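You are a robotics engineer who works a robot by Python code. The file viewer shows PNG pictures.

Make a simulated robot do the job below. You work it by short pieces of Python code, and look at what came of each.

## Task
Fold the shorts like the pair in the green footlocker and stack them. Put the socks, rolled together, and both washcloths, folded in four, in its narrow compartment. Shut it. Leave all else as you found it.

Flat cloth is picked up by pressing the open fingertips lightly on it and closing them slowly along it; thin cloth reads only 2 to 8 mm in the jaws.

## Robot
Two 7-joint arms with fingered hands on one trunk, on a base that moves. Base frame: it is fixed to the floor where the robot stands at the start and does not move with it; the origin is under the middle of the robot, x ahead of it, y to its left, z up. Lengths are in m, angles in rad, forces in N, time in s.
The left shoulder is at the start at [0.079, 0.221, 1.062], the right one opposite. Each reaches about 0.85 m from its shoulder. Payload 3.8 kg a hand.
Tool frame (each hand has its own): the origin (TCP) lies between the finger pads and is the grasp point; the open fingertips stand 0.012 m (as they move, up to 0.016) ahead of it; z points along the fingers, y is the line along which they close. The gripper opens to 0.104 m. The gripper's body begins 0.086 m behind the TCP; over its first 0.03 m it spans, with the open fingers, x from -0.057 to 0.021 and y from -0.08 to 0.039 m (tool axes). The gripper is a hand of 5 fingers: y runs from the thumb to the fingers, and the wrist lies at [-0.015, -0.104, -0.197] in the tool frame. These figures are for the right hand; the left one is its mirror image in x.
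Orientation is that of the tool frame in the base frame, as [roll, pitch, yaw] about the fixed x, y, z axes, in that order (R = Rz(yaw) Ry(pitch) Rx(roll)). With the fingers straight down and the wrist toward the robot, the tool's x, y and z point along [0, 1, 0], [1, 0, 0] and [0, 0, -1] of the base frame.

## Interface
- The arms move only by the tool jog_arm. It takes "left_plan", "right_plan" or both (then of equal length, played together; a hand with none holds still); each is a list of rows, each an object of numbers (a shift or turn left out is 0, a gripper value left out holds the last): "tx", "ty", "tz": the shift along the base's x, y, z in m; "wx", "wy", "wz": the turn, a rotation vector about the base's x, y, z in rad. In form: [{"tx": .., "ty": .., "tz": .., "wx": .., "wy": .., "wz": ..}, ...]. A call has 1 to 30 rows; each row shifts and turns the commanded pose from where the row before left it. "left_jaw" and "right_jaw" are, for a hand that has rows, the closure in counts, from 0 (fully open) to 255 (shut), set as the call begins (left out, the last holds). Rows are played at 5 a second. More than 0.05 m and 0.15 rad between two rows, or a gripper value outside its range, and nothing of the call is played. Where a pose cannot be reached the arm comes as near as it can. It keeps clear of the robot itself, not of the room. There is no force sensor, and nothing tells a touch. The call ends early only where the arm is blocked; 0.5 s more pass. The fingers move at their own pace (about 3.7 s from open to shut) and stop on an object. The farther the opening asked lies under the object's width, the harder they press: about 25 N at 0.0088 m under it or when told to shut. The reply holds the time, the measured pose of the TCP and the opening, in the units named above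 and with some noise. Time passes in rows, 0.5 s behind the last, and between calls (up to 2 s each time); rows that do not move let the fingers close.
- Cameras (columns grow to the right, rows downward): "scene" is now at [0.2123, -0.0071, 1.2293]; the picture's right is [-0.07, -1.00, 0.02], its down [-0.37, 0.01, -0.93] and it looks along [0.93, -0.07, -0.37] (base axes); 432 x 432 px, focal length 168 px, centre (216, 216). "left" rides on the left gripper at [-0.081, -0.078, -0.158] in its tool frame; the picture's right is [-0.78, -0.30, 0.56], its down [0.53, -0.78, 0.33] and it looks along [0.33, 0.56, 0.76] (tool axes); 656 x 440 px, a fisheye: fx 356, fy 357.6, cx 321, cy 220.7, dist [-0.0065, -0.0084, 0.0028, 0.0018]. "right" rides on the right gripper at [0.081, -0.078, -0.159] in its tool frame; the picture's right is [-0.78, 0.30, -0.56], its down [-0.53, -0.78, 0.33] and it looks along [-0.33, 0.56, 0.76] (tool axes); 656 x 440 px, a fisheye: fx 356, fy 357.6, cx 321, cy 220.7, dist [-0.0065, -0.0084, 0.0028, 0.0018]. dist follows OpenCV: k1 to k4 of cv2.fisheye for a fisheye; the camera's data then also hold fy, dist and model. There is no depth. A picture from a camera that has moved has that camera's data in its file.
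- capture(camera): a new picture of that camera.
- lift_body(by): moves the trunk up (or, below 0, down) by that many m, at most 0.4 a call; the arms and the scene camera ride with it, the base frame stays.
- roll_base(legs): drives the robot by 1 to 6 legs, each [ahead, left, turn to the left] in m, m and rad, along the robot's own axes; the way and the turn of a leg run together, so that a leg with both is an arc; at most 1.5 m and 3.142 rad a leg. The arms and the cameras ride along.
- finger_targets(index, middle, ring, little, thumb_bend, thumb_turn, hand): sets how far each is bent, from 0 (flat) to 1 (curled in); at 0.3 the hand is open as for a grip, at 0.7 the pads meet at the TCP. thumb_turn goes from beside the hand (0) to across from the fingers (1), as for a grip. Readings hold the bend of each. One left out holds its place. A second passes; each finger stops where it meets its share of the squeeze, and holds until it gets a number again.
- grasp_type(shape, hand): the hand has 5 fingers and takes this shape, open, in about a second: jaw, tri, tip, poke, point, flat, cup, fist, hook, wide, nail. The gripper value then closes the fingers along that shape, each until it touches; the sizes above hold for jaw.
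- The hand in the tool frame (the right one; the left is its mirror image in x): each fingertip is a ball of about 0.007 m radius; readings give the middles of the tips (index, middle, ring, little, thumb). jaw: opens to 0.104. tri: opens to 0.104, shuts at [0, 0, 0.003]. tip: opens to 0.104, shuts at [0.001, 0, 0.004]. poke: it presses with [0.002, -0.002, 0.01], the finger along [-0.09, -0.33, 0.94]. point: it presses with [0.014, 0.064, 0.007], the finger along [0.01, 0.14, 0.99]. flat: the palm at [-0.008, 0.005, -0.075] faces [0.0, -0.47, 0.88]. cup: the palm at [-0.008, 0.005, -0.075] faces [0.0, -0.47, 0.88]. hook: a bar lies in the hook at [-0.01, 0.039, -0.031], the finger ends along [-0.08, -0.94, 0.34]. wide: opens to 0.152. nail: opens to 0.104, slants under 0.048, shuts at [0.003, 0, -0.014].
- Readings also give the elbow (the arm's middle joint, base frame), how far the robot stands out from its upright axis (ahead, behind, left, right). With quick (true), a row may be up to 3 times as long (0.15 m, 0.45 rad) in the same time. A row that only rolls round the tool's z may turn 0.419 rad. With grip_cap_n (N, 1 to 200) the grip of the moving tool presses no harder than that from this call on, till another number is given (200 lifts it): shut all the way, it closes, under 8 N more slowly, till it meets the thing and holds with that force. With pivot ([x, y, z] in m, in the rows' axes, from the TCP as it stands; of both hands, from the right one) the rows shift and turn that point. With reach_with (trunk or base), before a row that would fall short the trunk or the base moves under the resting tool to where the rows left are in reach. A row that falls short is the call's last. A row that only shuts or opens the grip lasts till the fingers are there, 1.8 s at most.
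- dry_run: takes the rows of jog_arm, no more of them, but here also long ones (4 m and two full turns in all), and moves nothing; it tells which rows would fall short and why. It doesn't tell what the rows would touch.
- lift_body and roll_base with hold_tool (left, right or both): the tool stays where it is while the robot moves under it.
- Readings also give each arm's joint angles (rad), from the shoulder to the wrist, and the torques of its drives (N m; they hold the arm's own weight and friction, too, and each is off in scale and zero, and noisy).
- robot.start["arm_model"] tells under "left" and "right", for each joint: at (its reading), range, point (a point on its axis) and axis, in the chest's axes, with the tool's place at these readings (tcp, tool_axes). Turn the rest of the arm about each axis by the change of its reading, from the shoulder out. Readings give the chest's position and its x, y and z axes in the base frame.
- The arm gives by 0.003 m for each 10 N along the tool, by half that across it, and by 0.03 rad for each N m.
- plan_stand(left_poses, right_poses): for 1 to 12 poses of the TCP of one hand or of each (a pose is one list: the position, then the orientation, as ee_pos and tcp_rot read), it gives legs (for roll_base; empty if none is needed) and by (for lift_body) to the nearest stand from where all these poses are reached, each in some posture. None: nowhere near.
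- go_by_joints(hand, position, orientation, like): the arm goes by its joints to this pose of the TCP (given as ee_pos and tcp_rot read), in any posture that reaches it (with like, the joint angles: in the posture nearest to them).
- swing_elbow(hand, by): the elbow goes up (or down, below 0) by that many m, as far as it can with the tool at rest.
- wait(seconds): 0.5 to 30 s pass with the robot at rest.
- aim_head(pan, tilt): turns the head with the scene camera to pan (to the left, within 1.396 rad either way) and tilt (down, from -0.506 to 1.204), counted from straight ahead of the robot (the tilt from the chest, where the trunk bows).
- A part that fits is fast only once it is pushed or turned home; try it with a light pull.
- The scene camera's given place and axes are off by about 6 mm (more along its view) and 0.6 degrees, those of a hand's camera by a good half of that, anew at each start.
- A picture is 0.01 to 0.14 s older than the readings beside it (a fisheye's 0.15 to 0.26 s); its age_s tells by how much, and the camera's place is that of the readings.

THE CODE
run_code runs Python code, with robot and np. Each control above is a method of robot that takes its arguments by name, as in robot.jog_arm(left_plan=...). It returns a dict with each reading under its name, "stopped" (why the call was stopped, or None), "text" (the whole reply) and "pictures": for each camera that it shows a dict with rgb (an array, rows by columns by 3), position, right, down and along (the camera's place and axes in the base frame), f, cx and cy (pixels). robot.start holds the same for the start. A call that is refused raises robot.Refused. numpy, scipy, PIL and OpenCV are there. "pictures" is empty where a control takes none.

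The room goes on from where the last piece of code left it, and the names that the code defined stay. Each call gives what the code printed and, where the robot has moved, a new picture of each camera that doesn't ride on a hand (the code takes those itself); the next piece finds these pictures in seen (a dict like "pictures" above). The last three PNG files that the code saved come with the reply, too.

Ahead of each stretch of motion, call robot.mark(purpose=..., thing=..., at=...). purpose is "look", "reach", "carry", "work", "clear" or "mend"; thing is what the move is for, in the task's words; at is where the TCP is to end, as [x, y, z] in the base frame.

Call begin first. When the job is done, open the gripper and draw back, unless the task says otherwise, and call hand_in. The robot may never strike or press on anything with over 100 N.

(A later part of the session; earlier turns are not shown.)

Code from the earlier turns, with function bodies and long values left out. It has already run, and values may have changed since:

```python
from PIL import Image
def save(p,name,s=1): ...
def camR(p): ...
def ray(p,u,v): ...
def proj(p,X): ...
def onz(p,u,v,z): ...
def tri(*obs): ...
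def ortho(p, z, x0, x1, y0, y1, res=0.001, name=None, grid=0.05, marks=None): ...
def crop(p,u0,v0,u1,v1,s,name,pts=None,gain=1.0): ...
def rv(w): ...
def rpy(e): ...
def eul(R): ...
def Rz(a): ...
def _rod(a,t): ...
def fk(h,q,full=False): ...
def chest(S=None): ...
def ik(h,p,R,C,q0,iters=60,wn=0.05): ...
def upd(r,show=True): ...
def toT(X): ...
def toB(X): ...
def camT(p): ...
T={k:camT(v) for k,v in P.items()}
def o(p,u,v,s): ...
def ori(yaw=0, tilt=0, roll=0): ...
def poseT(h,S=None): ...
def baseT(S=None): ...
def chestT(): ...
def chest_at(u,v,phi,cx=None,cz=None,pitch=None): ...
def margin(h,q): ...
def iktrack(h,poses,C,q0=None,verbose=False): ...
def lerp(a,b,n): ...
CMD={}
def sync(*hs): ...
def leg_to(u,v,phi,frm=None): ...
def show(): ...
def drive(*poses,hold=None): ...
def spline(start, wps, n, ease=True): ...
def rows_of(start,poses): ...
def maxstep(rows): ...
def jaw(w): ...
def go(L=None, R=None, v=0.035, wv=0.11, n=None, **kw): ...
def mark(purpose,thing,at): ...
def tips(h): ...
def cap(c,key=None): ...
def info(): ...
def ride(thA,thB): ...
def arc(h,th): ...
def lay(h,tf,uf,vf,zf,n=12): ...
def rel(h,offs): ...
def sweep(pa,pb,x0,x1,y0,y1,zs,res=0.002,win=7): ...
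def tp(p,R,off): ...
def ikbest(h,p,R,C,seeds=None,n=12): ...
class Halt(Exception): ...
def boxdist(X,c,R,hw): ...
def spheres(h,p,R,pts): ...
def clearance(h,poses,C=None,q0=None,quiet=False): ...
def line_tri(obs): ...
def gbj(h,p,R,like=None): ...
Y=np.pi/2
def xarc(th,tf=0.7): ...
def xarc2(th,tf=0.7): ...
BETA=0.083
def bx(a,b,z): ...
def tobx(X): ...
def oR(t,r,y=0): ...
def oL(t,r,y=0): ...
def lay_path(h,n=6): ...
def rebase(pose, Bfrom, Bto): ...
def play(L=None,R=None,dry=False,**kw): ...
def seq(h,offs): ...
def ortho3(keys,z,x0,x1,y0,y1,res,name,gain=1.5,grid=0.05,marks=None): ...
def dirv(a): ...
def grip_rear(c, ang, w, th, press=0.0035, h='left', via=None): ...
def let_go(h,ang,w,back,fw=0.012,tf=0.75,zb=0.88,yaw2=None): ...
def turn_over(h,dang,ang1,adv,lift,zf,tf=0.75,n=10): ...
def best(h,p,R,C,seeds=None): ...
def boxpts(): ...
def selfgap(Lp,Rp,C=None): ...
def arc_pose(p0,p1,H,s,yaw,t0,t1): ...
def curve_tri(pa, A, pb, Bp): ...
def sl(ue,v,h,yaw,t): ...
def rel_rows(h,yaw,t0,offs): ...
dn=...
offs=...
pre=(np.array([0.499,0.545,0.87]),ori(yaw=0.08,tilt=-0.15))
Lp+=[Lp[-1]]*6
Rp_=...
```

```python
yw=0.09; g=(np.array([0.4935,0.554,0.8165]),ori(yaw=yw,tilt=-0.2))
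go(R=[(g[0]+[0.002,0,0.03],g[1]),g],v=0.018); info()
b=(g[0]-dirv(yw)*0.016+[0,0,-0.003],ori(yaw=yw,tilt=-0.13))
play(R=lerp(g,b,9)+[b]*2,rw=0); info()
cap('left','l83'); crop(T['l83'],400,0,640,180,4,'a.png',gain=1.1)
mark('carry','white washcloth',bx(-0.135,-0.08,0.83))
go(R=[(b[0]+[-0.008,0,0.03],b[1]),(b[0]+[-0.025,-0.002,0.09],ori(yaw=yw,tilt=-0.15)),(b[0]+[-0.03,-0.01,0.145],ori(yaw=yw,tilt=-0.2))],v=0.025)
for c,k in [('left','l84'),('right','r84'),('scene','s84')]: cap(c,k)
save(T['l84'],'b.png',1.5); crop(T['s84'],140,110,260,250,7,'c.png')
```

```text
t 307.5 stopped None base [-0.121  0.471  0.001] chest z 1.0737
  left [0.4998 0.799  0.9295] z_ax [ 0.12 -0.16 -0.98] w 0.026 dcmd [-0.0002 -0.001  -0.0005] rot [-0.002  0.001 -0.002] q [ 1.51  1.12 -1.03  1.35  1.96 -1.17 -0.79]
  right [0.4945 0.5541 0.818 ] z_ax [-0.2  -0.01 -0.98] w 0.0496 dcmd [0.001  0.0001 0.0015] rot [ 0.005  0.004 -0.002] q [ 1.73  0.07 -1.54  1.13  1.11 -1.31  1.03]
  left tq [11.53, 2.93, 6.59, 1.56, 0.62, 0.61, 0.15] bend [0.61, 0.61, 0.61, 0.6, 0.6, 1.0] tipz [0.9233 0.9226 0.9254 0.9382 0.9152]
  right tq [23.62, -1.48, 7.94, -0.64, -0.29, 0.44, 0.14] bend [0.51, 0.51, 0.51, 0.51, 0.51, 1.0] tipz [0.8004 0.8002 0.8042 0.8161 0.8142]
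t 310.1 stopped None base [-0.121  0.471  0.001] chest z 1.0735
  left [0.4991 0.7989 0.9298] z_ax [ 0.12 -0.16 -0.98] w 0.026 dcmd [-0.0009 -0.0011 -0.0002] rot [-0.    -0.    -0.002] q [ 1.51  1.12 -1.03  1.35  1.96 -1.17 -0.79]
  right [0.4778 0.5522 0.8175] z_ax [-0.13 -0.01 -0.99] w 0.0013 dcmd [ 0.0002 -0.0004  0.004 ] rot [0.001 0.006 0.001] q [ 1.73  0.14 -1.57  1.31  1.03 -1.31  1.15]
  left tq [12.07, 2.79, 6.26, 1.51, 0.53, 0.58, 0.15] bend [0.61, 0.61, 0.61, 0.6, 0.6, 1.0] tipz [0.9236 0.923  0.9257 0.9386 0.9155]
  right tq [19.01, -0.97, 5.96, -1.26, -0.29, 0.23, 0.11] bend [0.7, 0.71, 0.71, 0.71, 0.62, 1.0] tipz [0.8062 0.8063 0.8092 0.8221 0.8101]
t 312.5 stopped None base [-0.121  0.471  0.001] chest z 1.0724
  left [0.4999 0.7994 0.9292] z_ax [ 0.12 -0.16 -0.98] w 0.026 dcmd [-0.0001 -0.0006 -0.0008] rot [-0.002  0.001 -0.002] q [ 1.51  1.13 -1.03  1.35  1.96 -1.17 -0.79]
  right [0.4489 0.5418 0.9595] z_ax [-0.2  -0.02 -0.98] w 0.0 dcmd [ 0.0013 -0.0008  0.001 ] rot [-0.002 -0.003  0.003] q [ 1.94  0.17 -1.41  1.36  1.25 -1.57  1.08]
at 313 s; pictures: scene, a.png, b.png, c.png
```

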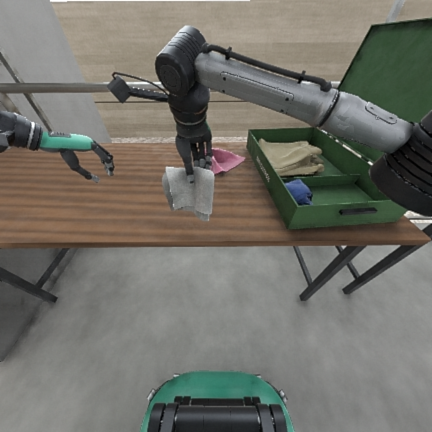

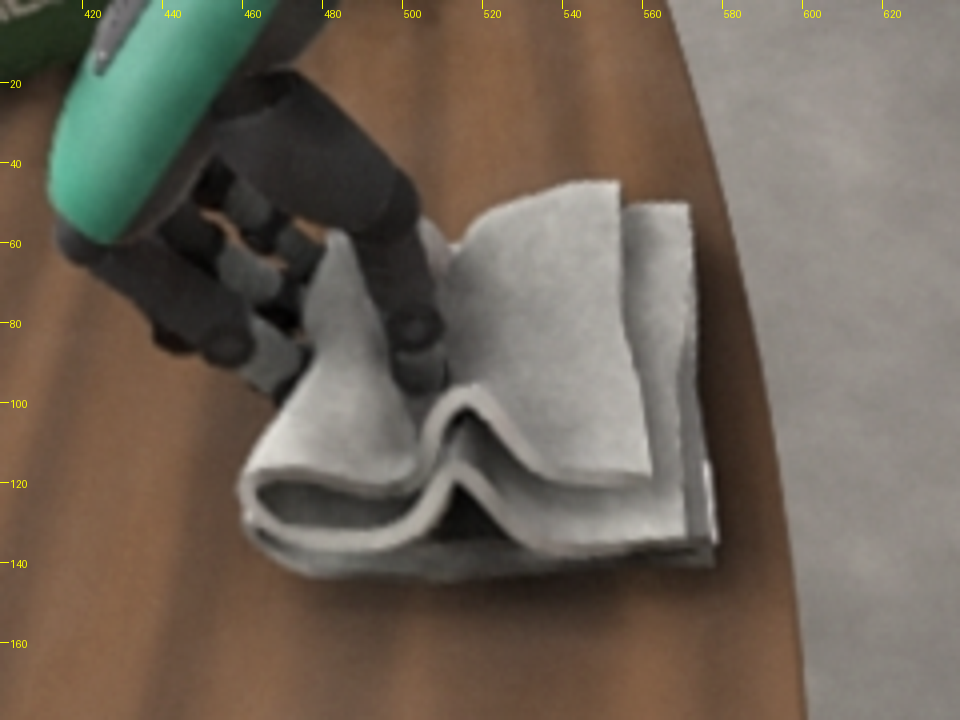

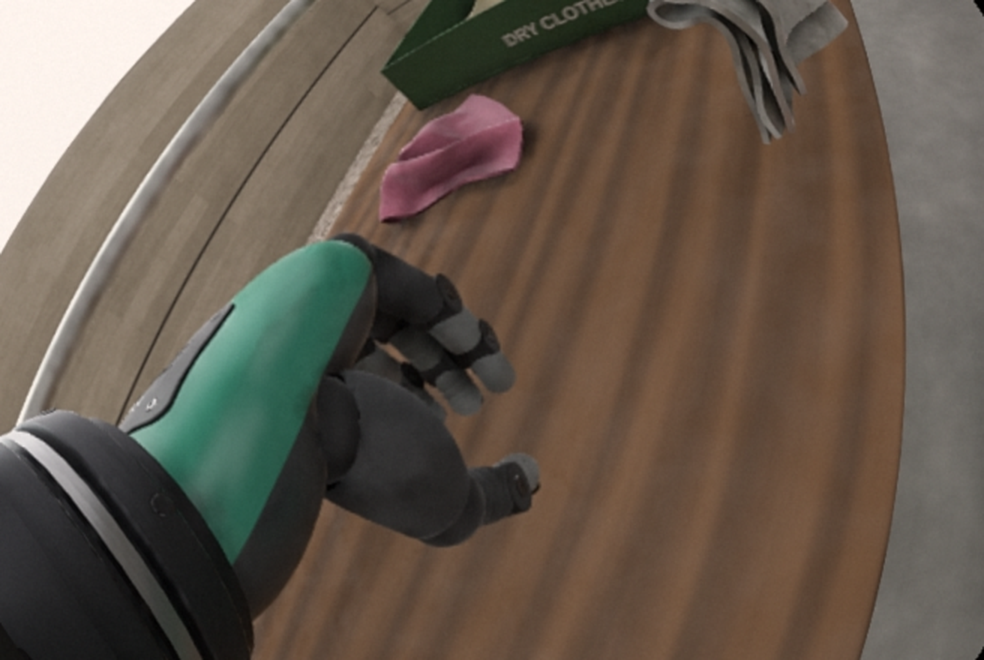

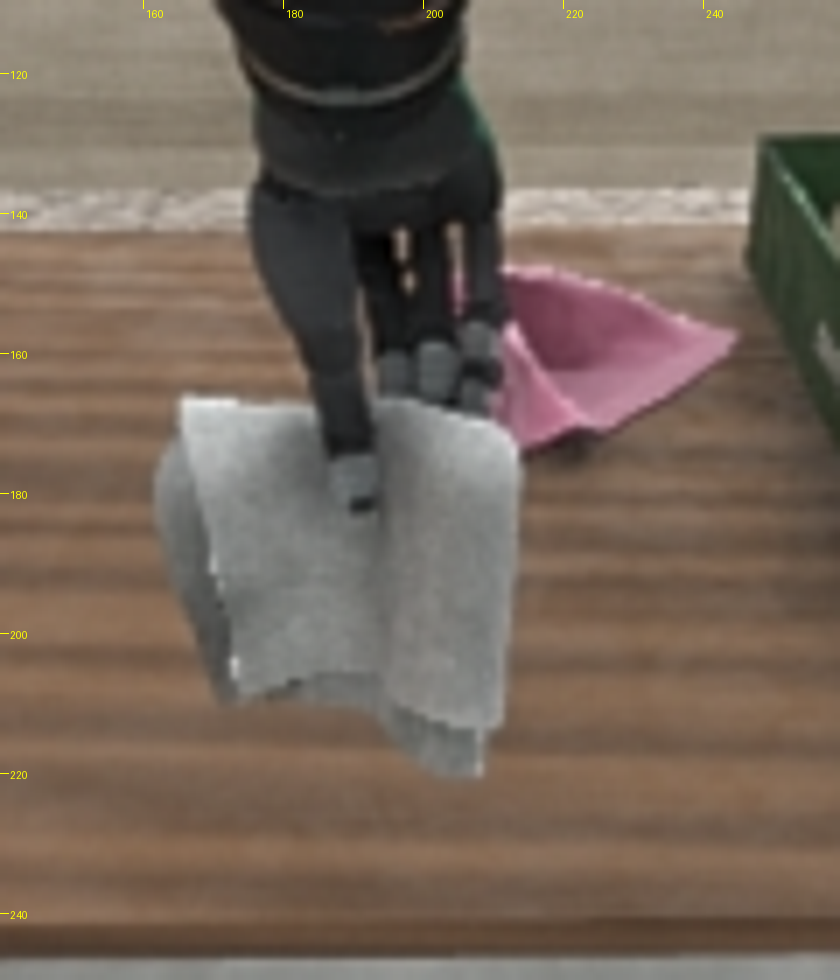

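```python
l,s_,r=T['l84'],T['s84'],T['r84']
p=CMD['right'][0]
for v in [[(l,765/1.5,141/1.5),(s_,171,210)],[(l,847/1.5,22/1.5),(s_,208,220)],[(l,651/1.5,10/1.5),(s_,165.5,166.5)],[(l,803/1.5,92/1.5),(s_,174,209)]]:
    X,e=tri(*v); print((X-p).round(3),e)
save(r,'a.png',1.5)
for nm,pose in [('above',(bx(-0.19,-0.08,1.01),ori(yaw=BETA,tilt=-0.15))),('end',(bx(-0.14,-0.08,0.828),ori(yaw=BETA,tilt=-0.15))),('end2',(bx(-0.14,-0.08,0.828),ori(yaw=BETA,tilt=-0.3)))]:
    for B in [(-0.121,0.471,0),(0.0,0.47,0),(0.08,0.47,0)]:
        print(nm,B,best('right',pose[0],pose[1],chest_at(*B)))
```

```text
[-0.014  0.057 -0.1  ] [0.0034, 0.0034]
[-0.073 -0.05  -0.089] [0.0039, 0.0039]
[0.018 0.059 0.008] [0.0079, 0.0079]
[-0.04   0.042 -0.077] [0.0009, 0.0009]
above (-0.121, 0.471, 0) (0.53, [1.9, 0.9, -1.2, 0.9, 1.4, -1.5, -0.1])
above (0.0, 0.47, 0) (0.48, [1.8, 1.4, -1.2, 1.6, 1.5, -1.5, 0.1])
above (0.08, 0.47, 0) (0.63, [1.0, 1.8, -0.4, 1.9, 1.8, -1.4, 0.1])
end (-0.121, 0.471, 0) (0.67, [1.5, 0.7, -0.7, 0.7, 1.1, -1.2, -0.3])
end (0.0, 0.47, 0) (0.94, [1.6, 1.3, -1.3, 1.5, 1.5, -1.1, 0.1])
end (0.08, 0.47, 0) (0.69, [1.5, 1.6, -1.3, 1.8, 1.5, -1.0, 0.2])
end2 (-0.121, 0.471, 0) None
end2 (0.0, 0.47, 0) (0.76, [1.6, 1.2, -1.3, 1.4, 1.5, -1.2, 0.1])
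end2 (0.08, 0.47, 0) (0.8, [1.6, 1.5, -1.3, 1.7, 1.5, -1.2, 0.1])
at 313 s; pictures: a.png
```

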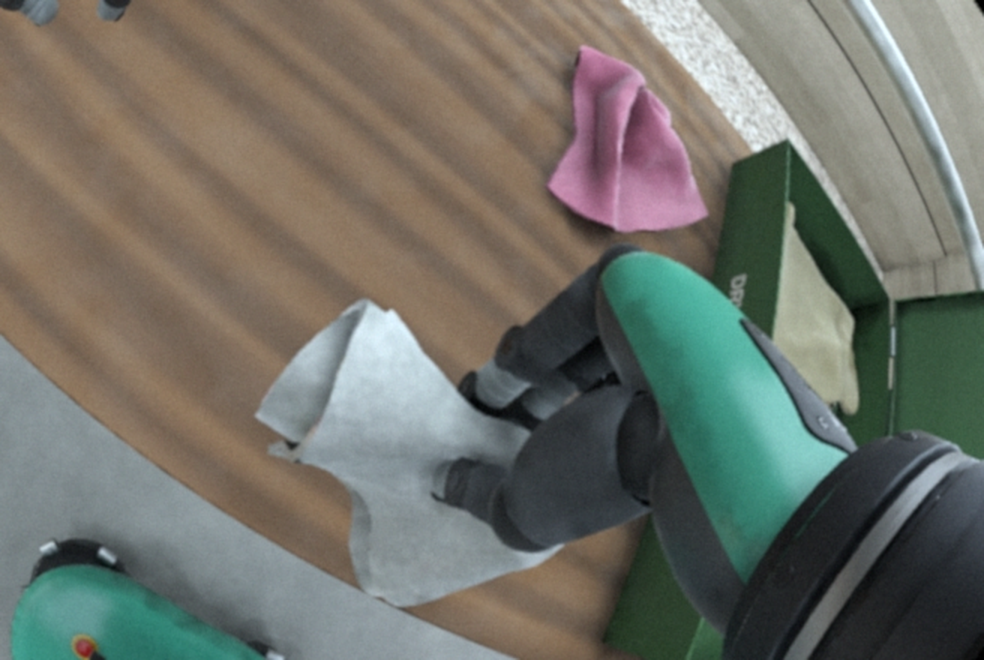

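```python
wps=[(np.array([0.475,0.40,1.005]),ori(yaw=0.2,tilt=-0.24)),(bx(-0.195,0.10,1.01),ori(yaw=0.3,tilt=-0.28)),(bx(-0.193,-0.045,0.99),ori(yaw=0.36,tilt=-0.32)),(bx(-0.193,-0.068,0.935),ori(yaw=0.36,tilt=-0.34))]
ps=spline(CMD['right'],wps,24)
play(R=ps,dry=True)
play(R=ps)
upd(robot.aim_head(pan=-0.3,tilt=0.5),False)
for c,k in [('left','l85'),('right','r85'),('scene','s85')]: cap(c,k)
save(T['r85'],'b.png',1.5); crop(T['s85'],170,110,330,250,6,'c.png',gain=1.3)
```

```text
right near: {} ikerr 0.000 margin 0.37 qend [ 1.82  0.78 -1.16  0.71  1.39 -1.57 -0.45]
{'right_plan': array([0.037, 0.022])}
every row is in reach
right fingertips at the last pose, as now bent (base frame): [[0.51, 0.124, 0.931], [0.519, 0.107, 0.93], [0.527, 0.094, 0.934], [0.539, 0.084, 0.946], [0.495, 0.108, 0.939]]
t 318.0 stopped None base [-0.121  0.471  0.001] chest z 1.0724
  left [0.5001 0.7991 0.9292] z_ax [ 0.12 -0.16 -0.98] w 0.026 dcmd [ 0.0001 -0.0009 -0.0008] rot [-0.002  0.001 -0.002] q [ 1.51  1.13 -1.03  1.35  1.96 -1.17 -0.79]
  right [0.5244 0.0269 0.9352] z_ax [-0.31 -0.12 -0.94] w 0.0 dcmd [ 0.0011 -0.0003  0.0002] rot [-0.001  0.002  0.   ] q [ 1.85  0.78 -1.23  0.7   1.44 -1.55 -0.45]
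at 319 s; pictures: scene, b.png, c.png
```

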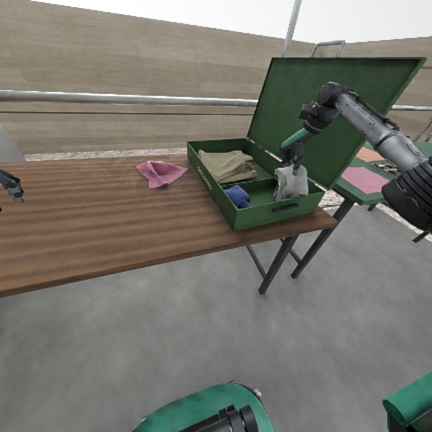

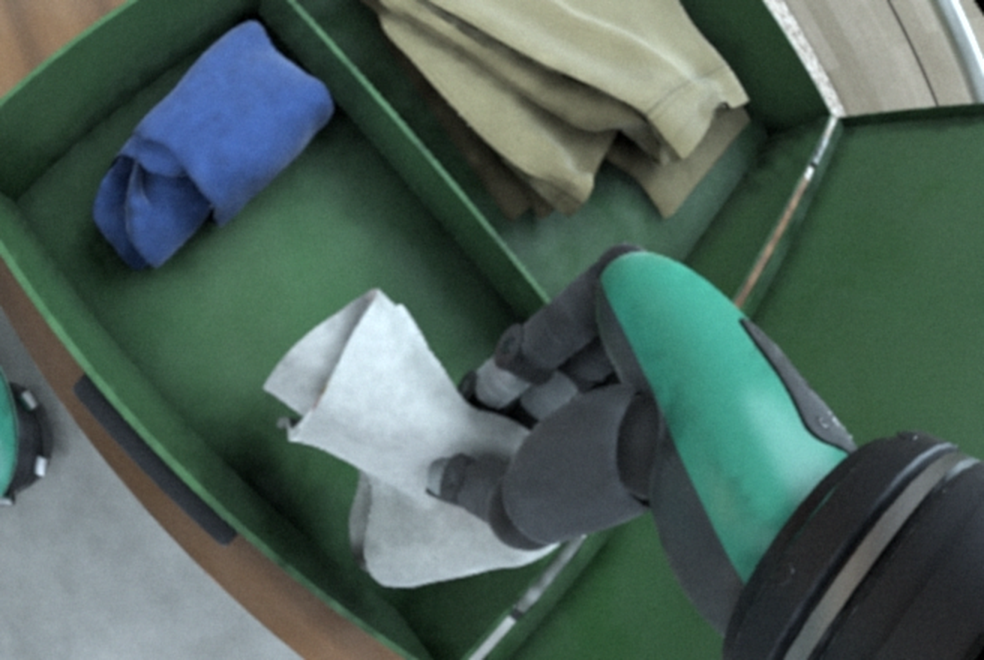

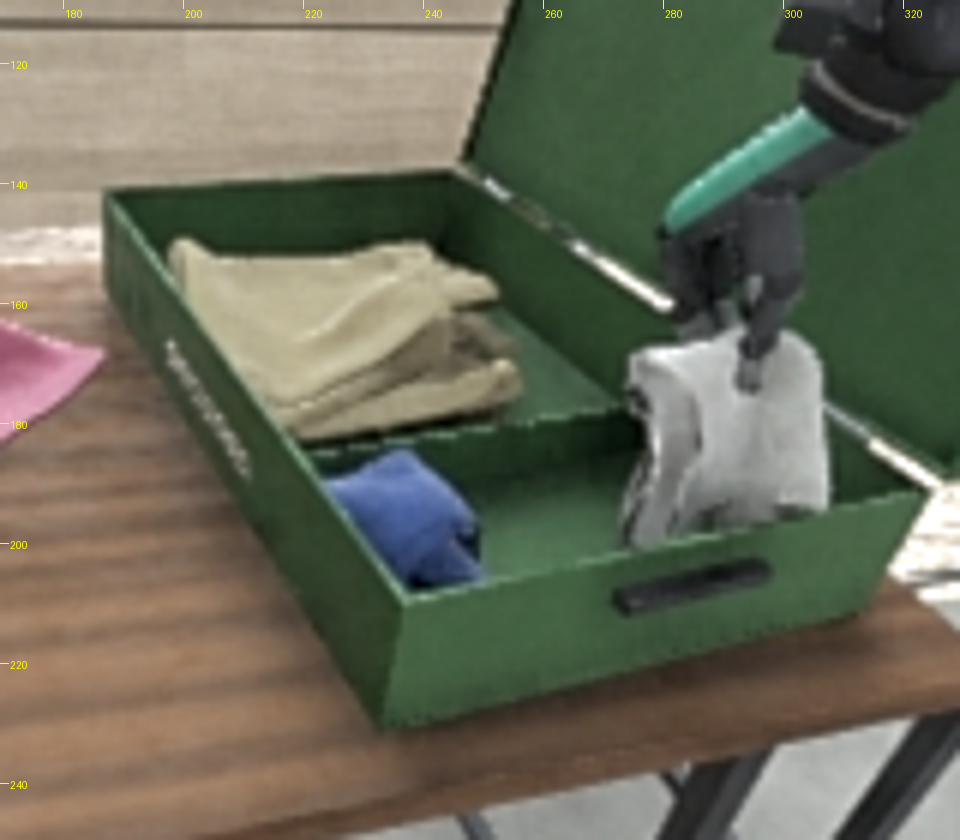

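```python
wps=[(bx(-0.191,-0.070,0.905),ori(yaw=0.34,tilt=-0.34)),(bx(-0.173,-0.075,0.882),ori(yaw=0.25,tilt=-0.29)),(bx(-0.153,-0.079,0.856),ori(yaw=0.15,tilt=-0.22)),(bx(-0.141,-0.081,0.831),ori(yaw=BETA,tilt=-0.16))]
play(R=spline(CMD['right'],wps,10)); info()
for c,k in [('right','r86'),('scene','s86')]: cap(c,k)
save(T['r86'],'b.png',1.5); crop(T['s86'],170,110,330,250,6,'c.png',gain=1.3)
```

```text
t 321.8 stopped None base [-0.121  0.471  0.001] chest z 1.0719
  left [0.5    0.7993 0.9292] z_ax [ 0.12 -0.16 -0.98] w 0.026 dcmd [-0.     -0.0007 -0.0008] rot [-0.002  0.001 -0.002] q [ 1.51  1.13 -1.02  1.35  1.96 -1.17 -0.79]
  right [0.5766 0.0176 0.8314] z_ax [-0.16 -0.01 -0.99] w 0.0 dcmd [ 0.0004 -0.001   0.0004] rot [-0.     0.002 -0.001] q [ 1.66  0.78 -1.25  0.68  1.44 -1.14 -0.22]
  left tq [11.73, 2.42, 6.67, 1.3, 0.57, 0.54, 0.05] bend [0.61, 0.61, 0.61, 0.6, 0.6, 1.0] tipz [0.923  0.9223 0.9251 0.9379 0.9149]
  right tq [23.5, -0.18, 5.75, -0.28, 0.04, 0.77, 0.07] bend [0.69, 0.7, 0.71, 0.72, 0.63, 1.0] tipz [0.8202 0.8187 0.824  0.8357 0.824 ]
at 322 s; pictures: scene, b.png, c.png
```

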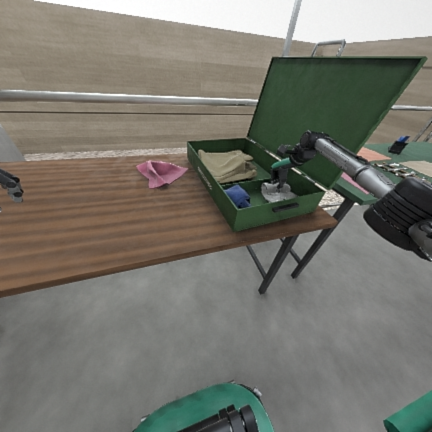

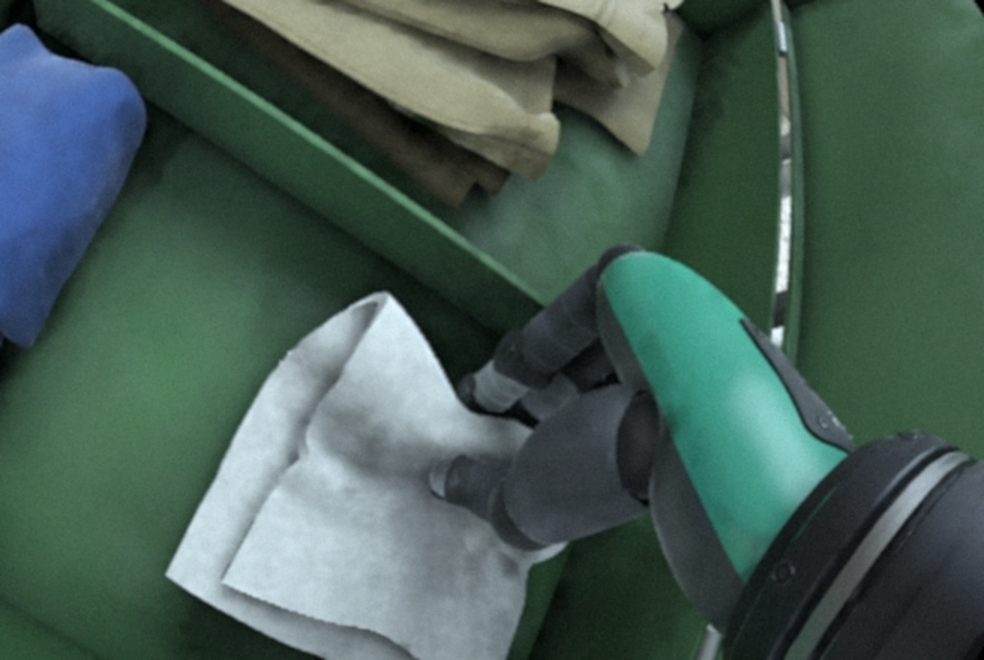

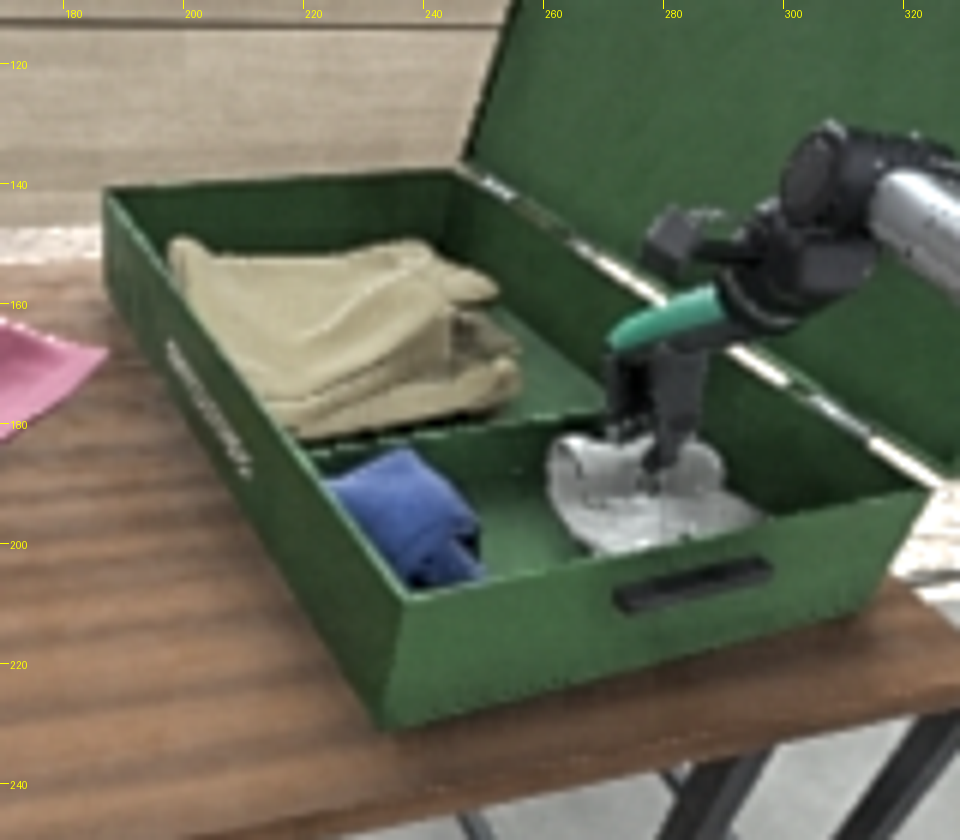

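```python
mark('clear','white washcloth',bx(-0.15,-0.06,0.94))
Rq=ori(yaw=BETA,tilt=-0.15)
ps=[(bx(-0.141,-0.081,z),Rq) for z in (0.831,0.832,0.833,0.835,0.838)]+[(bx(-0.139,-0.081,0.848),Rq),(bx(-0.138,-0.081,0.865),Rq),(bx(-0.140,-0.079,0.89),ori(yaw=BETA,tilt=-0.1)),(bx(-0.145,-0.072,0.92),ori(yaw=0.12,tilt=-0.05)),(bx(-0.15,-0.06,0.94),ori(yaw=0.15))]
play(R=ps,rw=0.028)
for c,k in [('right','r87'),('scene','s87')]: cap(c,k)
save(T['r87'],'b.png',1.5); crop(T['s87'],170,110,330,250,6,'c.png',gain=1.3)
ortho3(['r87'],0.825,0.40,0.68,-0.1,0.30,0.0006,'a.png',gain=1.1,marks=[bx(a,b,0) for a in (-0.28,-0.093) for b in np.linspace(-0.167,0.167,9)])
```

```text
t 324.3 stopped None base [-0.121  0.471  0.001] chest z 1.0726
  left [0.5001 0.7991 0.9289] z_ax [ 0.12 -0.16 -0.98] w 0.026 dcmd [ 0.0001 -0.0009 -0.0011] rot [-0.002  0.001 -0.002] q [ 1.51  1.12 -1.03  1.35  1.96 -1.17 -0.79]
  right [0.566  0.0381 0.9409] z_ax [-0. -0. -1.] w 0.0273 dcmd [ 0.0005 -0.0007  0.0009] rot [-0.001  0.004  0.002] q [ 1.76  0.98 -1.22  1.04  1.46 -1.18 -0.12]
at 324 s; pictures: scene, b.png, c.png, a.png
```

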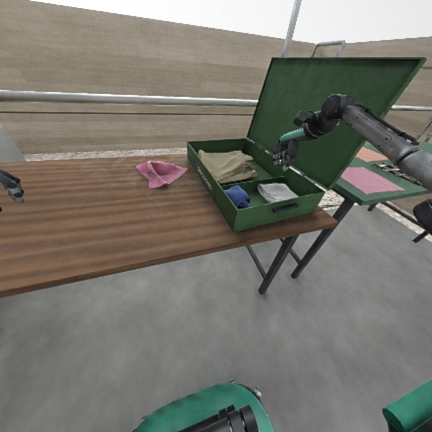

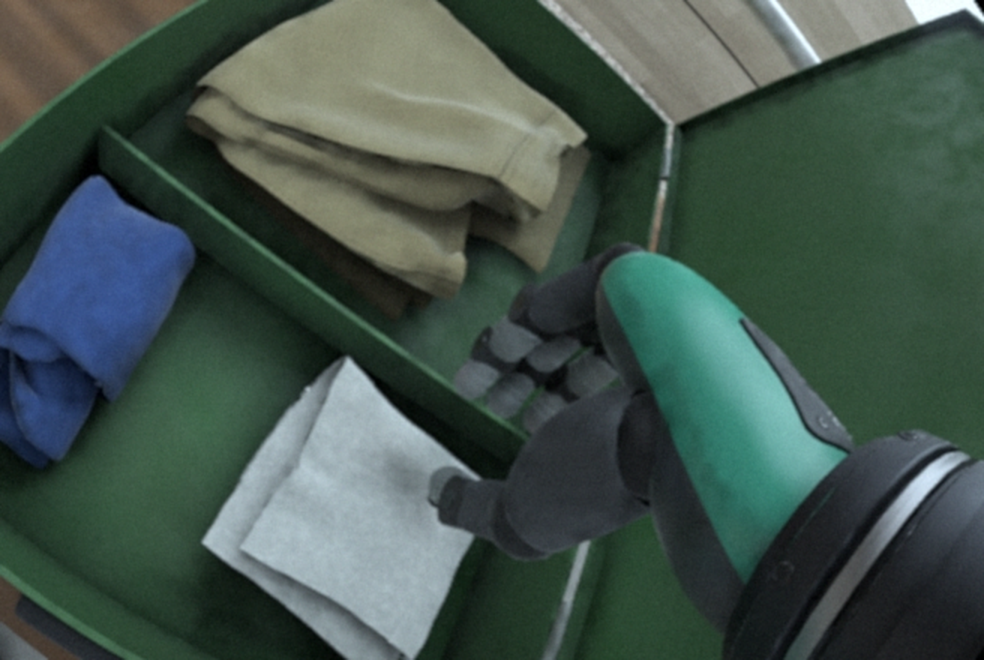

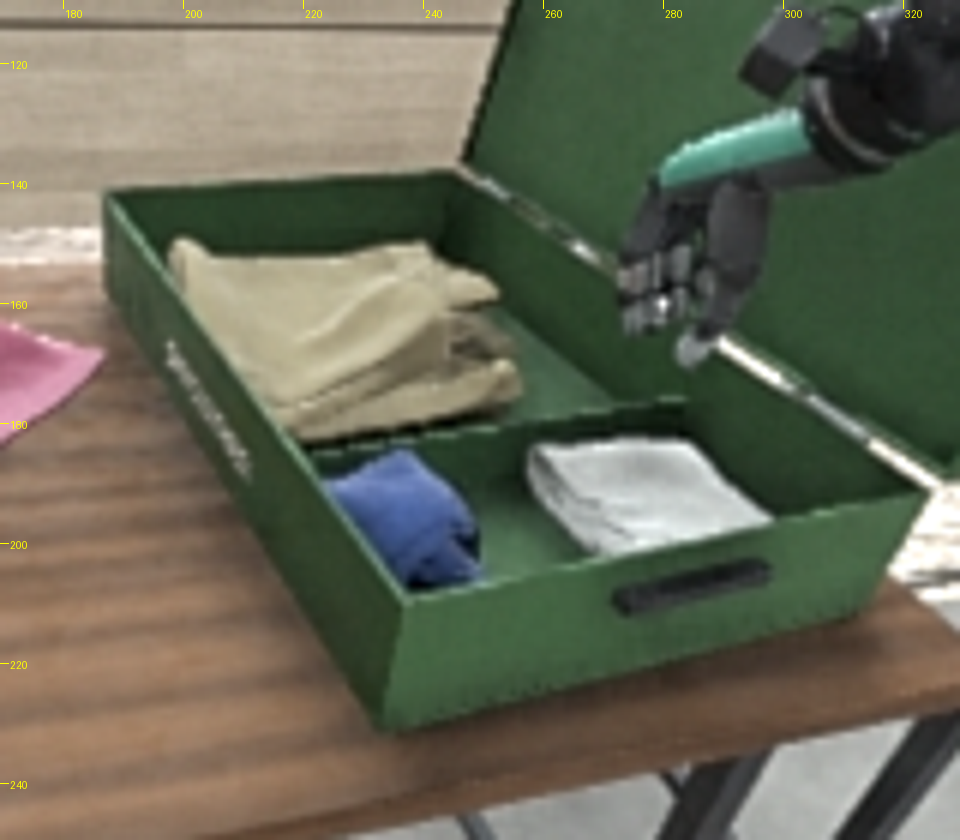

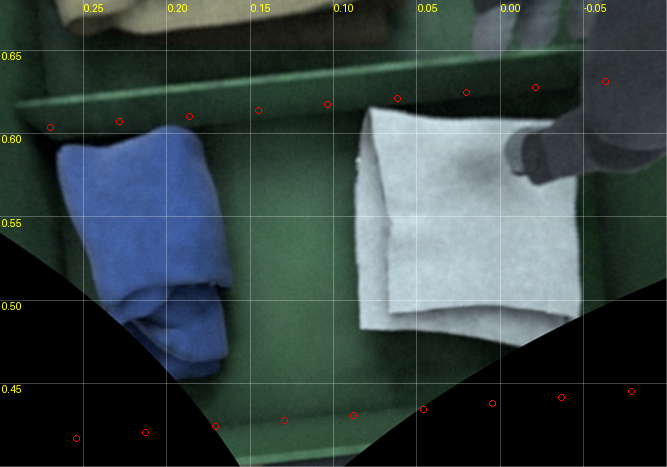

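```python
def cr(p,u0,v0,u1,v1,s,g=1.0):
    a=np.clip(np.asarray(p['rgb']).astype(float)*g,0,255).astype(np.uint8)
    return Image.fromarray(a).crop((u0,v0,u1,v1)).resize((int((u1-u0)*s),int((v1-v0)*s)),Image.BICUBIC)
W=Image.new('RGB',(1500,1100))
W.paste(cr(T['l82'],235,50,365,160,5,1.5),(0,0)); W.paste(cr(T['r82'],375,10,515,175,3.3,1.3),(660,0))
W.paste(cr(T['l70'],255,0,480,190,2.9,1.3),(0,552)); W.paste(cr(T['r70'],135,0,395,175,3.1,1.6),(660,552))
W.save('a.png')
ortho3(['l70','r70','r82'],0.806,0.68,1.0,0.30,0.60,0.0006,'b.png',gain=1.3)
print('N',tri((T['l70'],614/1.5,274/1.5),(T['r70'],218/1.5,165/1.5)))
print('R',tri((T['r70'],580/1.5,229/1.5),(T['l72'],671/1.5,78/1.5),(T['r82'],752/1.5,226/1.5)))
print('FL',tri((T['l70'],402/1.5,160/1.5),(T['r72'],336/1.5,84/1.5)))
print('ridge front',tri((T['l70'],703/1.5,153/1.5),(T['r70'],360/1.5,241/1.5)))
print('top',tri((T['l70'],452/1.5,68/1.5),(T['r70'],436/1.5,3/1.5)))
```

```text
N (array([0.6935, 0.5095, 0.8227]), [0.0007, 0.0007])
R (array([0.8669, 0.3306, 0.7946]), [0.0046, 0.0059, 0.0018])
FL (array([0.8347, 0.5596, 0.8414]), [0.0045, 0.0045])
ridge front (array([0.7146, 0.44  , 0.8186]), [0.0017, 0.0017])
top (array([0.8235, 0.4981, 0.8732]), [0.0006, 0.0006])
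at 324 s; pictures: a.png, b.png
```

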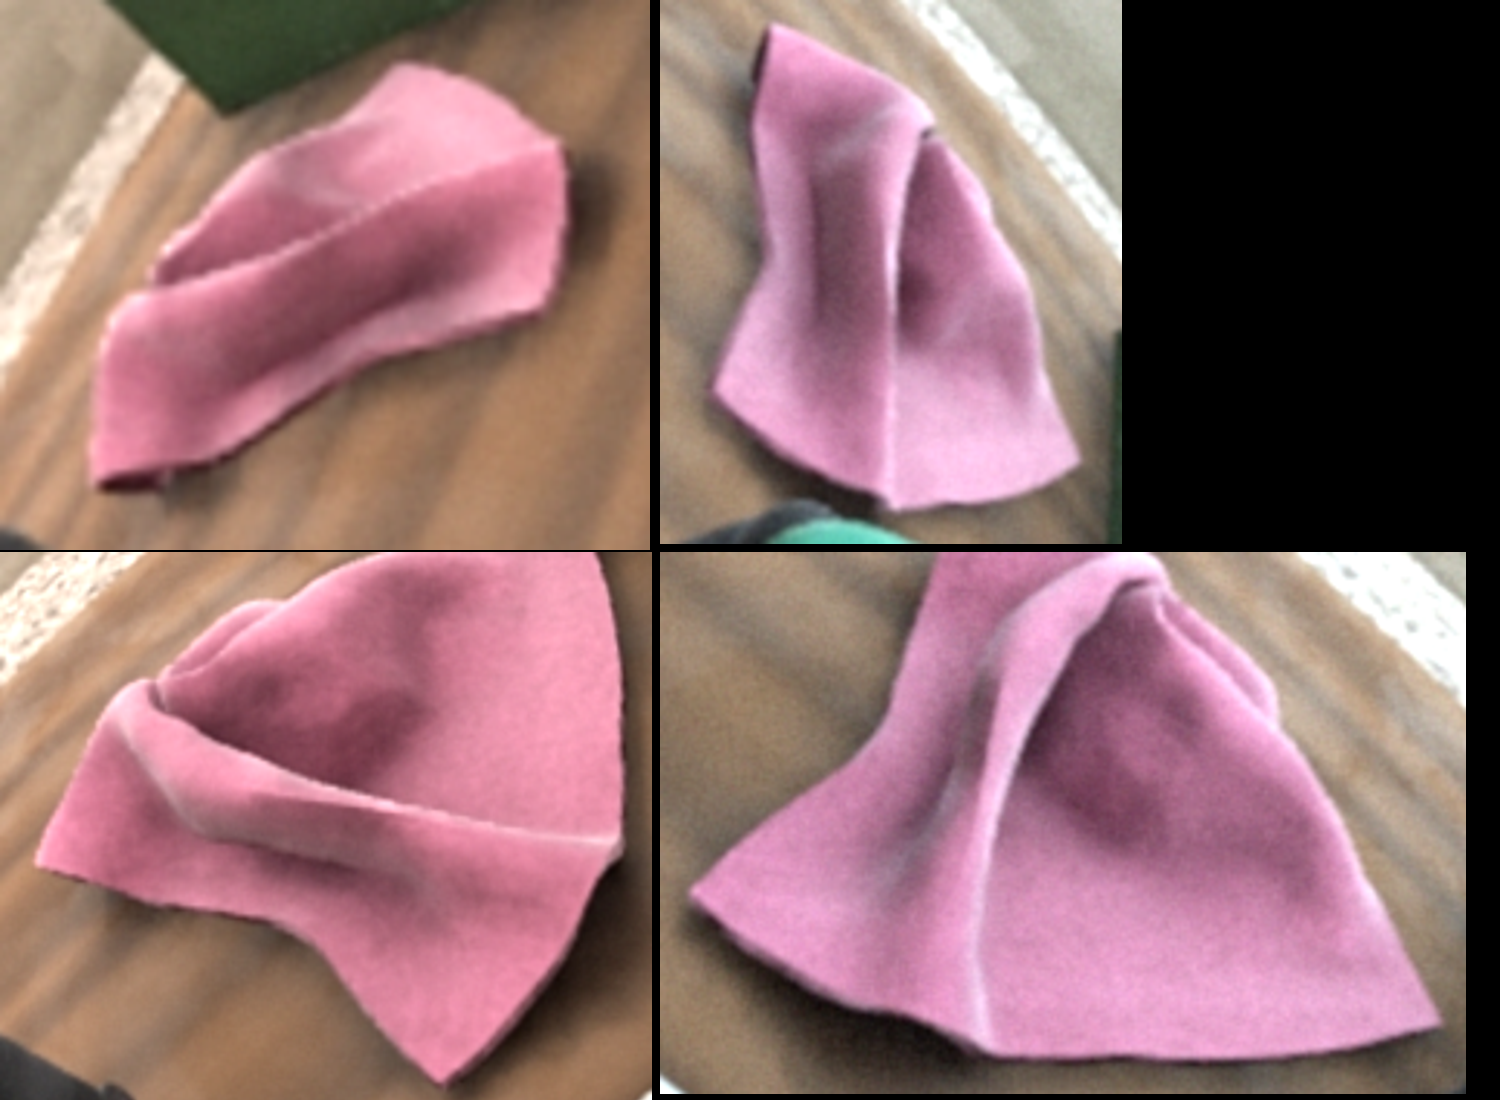

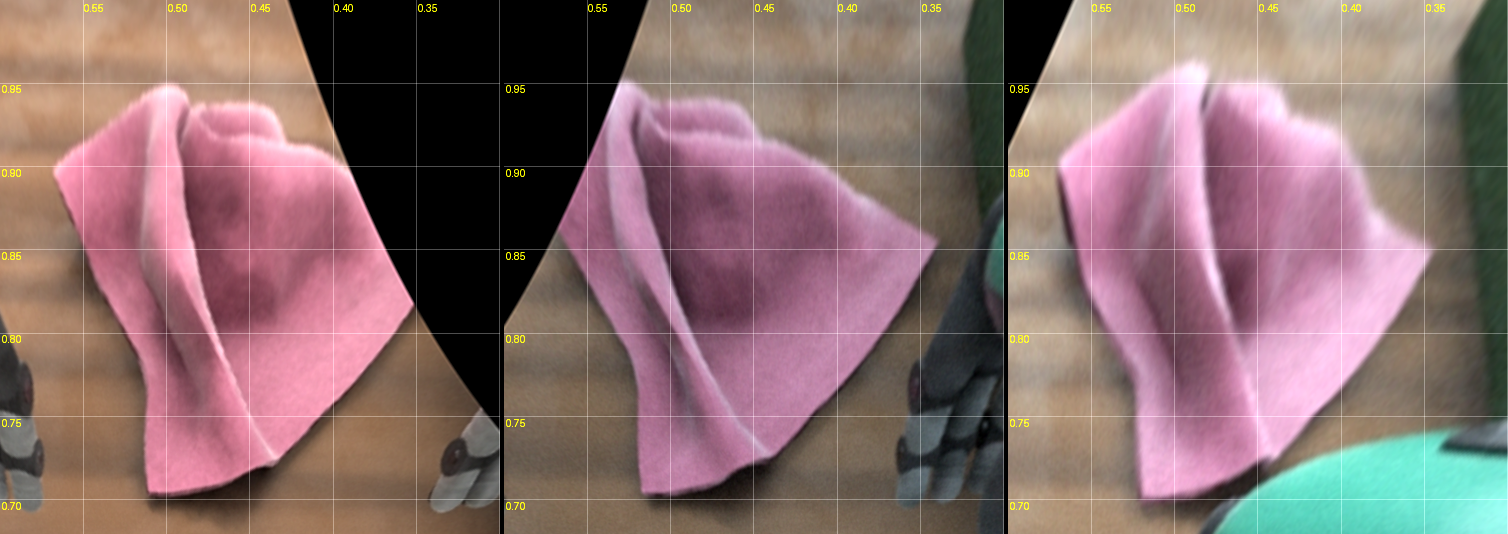

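```python
B0=baseT(); Bn=(0.02,0.49,0)
for s in (0.5,1.0):
    Bs=B0+(np.array(Bn)-B0)*s
    clearance('right',[rebase(CMD['right'],B0,Bs)],chest_at(*Bs))
mark('reach','pink washcloth',[0.712,0.49,0.812])
drive(Bn)
upd(robot.aim_head(pan=0.0,tilt=0.5),False)
yl=0.1
preL=(np.array([0.711,0.491,0.862]),ori(yaw=yl,tilt=0.06))
Lp=spline(CMD['left'],[(np.array([0.68,0.60,0.91]),ori(yaw=-0.3,tilt=0.12)),preL],14)
Rp_=spline(CMD['right'],[(np.array([0.68,0.14,0.95]),ori(yaw=0.4,tilt=0.05)),(np.array([0.665,0.22,0.95]),ori(yaw=0.7,tilt=0.1))],14)
print(selfgap(Lp,Rp_),maxstep(rows_of(CMD['left'],Lp)),maxstep(rows_of(CMD['right'],Rp_))); play(L=Lp,R=Rp_,lw=0.03,rw=0.03)
for c,k in [('left','l88'),('right','r88'),('scene','s88')]: cap(c,k)
save(T['l88'],'b.png',1.5); save(T['r88'],'c.png',1.5); ortho3(['s88','l88','r88'],0.806,0.64,0.98,0.30,0.60,0.0006,'a.png',gain=1.2)
```

```text
right near: {} ikerr 0.000 margin 0.83 qend [ 1.75  0.98 -1.2   1.05  1.45 -1.18 -0.11]
right near: {} ikerr 0.000 margin 0.83 qend [ 1.75  0.98 -1.2   1.05  1.45 -1.18 -0.11]
t 326.6 stopped None base [ 0.017  0.489 -0.001] chest z 1.0726
  left [0.6405 0.8191 0.9285] z_ax [ 0.12 -0.16 -0.98] w 0.026 dcmd [0. 0. 0.] rot [0. 0. 0.] q [ 1.51  1.12 -1.03  1.35  1.96 -1.17 -0.79]
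  right [0.7074 0.0582 0.9401] z_ax [-0.01 -0.   -1.  ] w 0.0273 dcmd [0. 0. 0.] rot [0. 0. 0.] q [ 1.76  0.97 -1.22  1.04  1.46 -1.18 -0.12]
(0.127, 13, 'cam', 'tips') (np.float64(0.03729485154775351), np.float64(0.10890166259054646)) (np.float64(0.018415325959847424), np.float64(0.06493062697021879))
t 331.7 stopped None base [ 0.016  0.489 -0.001] chest z 1.0725
  left [0.7115 0.4903 0.8625] z_ax [ 0.06  0.01 -1.  ] w 0.0311 dcmd [ 0.0005 -0.0007  0.0005] rot [ 0.002 -0.001 -0.002] q [ 1.68  0.22 -1.39  1.22  0.76 -1.33  1.12]
  right [0.664  0.2202 0.9499] z_ax [ 0.07  0.07 -1.  ] w 0.0288 dcmd [-0.001   0.0002 -0.0001] rot [ 0.001  0.002 -0.002] q [ 1.66  1.01 -1.15  1.44  1.68 -1.14 -0.32]
at 332 s; pictures: scene, b.png, c.png, a.png
```

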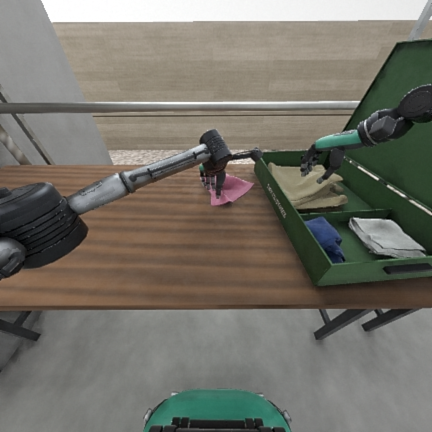

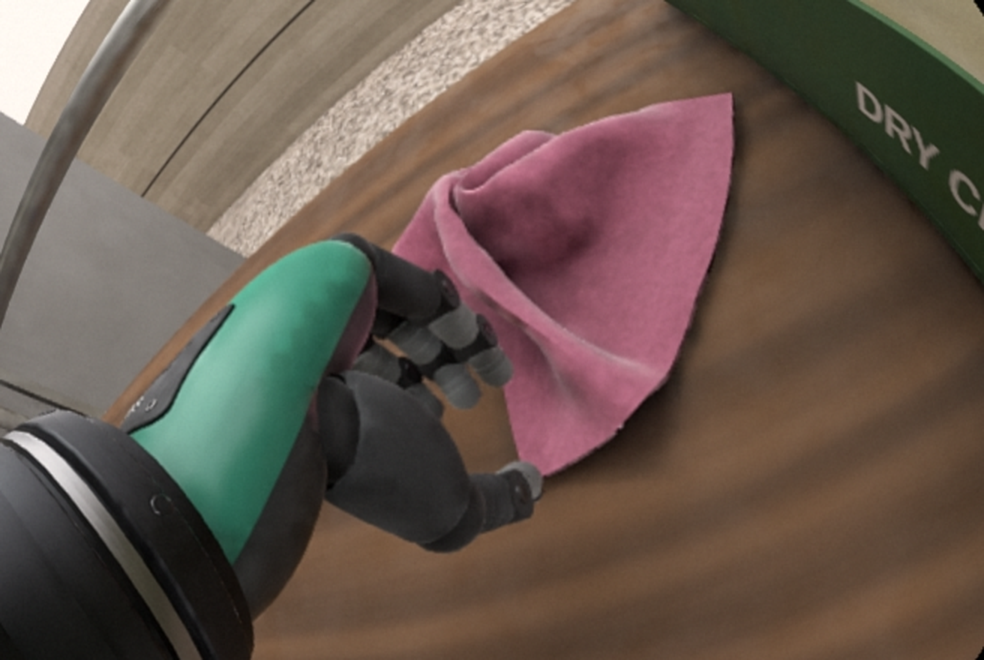

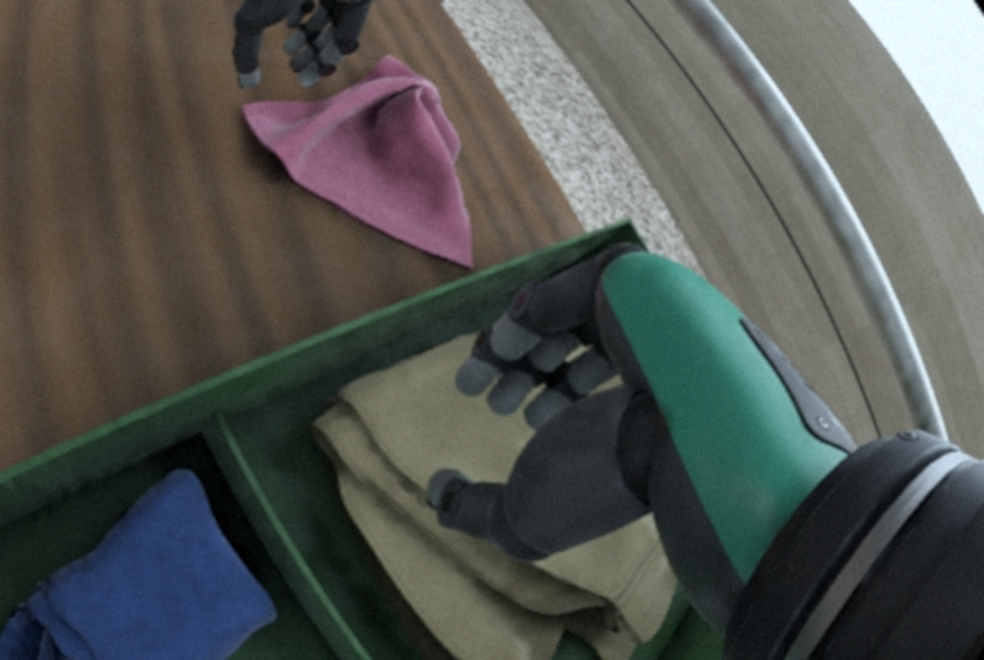

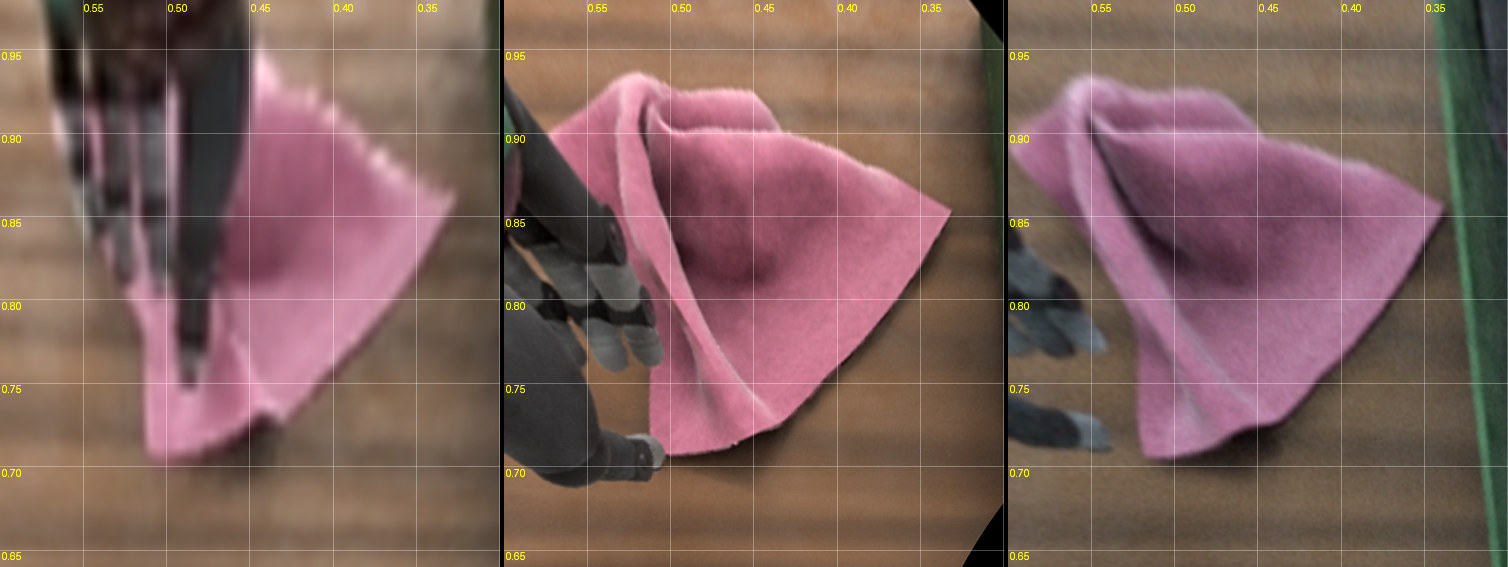

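```python
g=(np.array([0.718,0.492,0.8105]),ori(yaw=yl,tilt=0.06))
go(L=[g],v=0.016); info()
b=(g[0]+dirv(yl)*0.010+[0,0,-0.0005],ori(yaw=yl,tilt=0.04))
play(L=lerp(g,b,6)+[b]*2,lw=0); info()
for c,k in [('left','l89'),('right','r89')]: cap(c,k)
crop(T['l89'],250,100,530,380,3.5,'b.png',gain=1.3); crop(T['r89'],130,0,330,200,4.5,'c.png',gain=1.5)
```

```text
t 333.3 stopped None base [ 0.016  0.489 -0.001] chest z 1.0723
  left [0.7178 0.4904 0.8129] z_ax [ 0.06  0.01 -1.  ] w 0.0315 dcmd [-0.0002 -0.0016  0.0024] rot [ 0.    -0.003 -0.002] q [ 1.62  0.2  -1.44  1.16  0.72 -1.23  1.15]
  right [0.6634 0.2202 0.9505] z_ax [ 0.08  0.06 -1.  ] w 0.0288 dcmd [-0.0016  0.0002  0.0005] rot [-0.     0.    -0.002] q [ 1.67  1.01 -1.15  1.44  1.68 -1.14 -0.32]
  left tq [14.21, -1.13, 4.25, 1.4, -0.67, 0.23, 0.09] bend [0.59, 0.59, 0.58, 0.58, 0.58, 1.0] tipz [0.8036 0.8046 0.8062 0.8191 0.8015]
  right tq [20.3, 0.07, 9.49, -0.4, 0.21, 1.15, 0.11] bend [0.58, 0.58, 0.58, 0.59, 0.59, 1.0] tipz [0.9416 0.9421 0.9452 0.9577 0.9384]
t 335.3 stopped None base [ 0.016  0.489 -0.001] chest z 1.0722
  left [0.7285 0.4922 0.8139] z_ax [ 0.05  0.01 -1.  ] w 0.0 dcmd [ 0.0006 -0.0008  0.0039] rot [ 0.003 -0.005 -0.004] q [ 1.62  0.17 -1.43  1.07  0.75 -1.21  1.09]
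  right [0.6634 0.2204 0.9502] z_ax [ 0.08  0.06 -1.  ] w 0.0288 dcmd [-0.0016  0.0004  0.0002] rot [-0.     0.    -0.002] q [ 1.67  1.01 -1.15  1.44  1.68 -1.14 -0.32]
  left tq [12.29, -1.09, 3.05, 1.63, 0.04, 0.08, 0.15] bend [0.68, 0.7, 0.72, 0.72, 0.7, 1.0] tipz [0.8026 0.8033 0.806  0.8192 0.8025]
  right tq [21.02, -0.25, 9.58, -0.25, 0.21, 1.04, 0.13] bend [0.58, 0.58, 0.58, 0.59, 0.59, 1.0] tipz [0.9413 0.9418 0.9449 0.9574 0.9381]
at 335 s; pictures: scene, b.png, c.png
```

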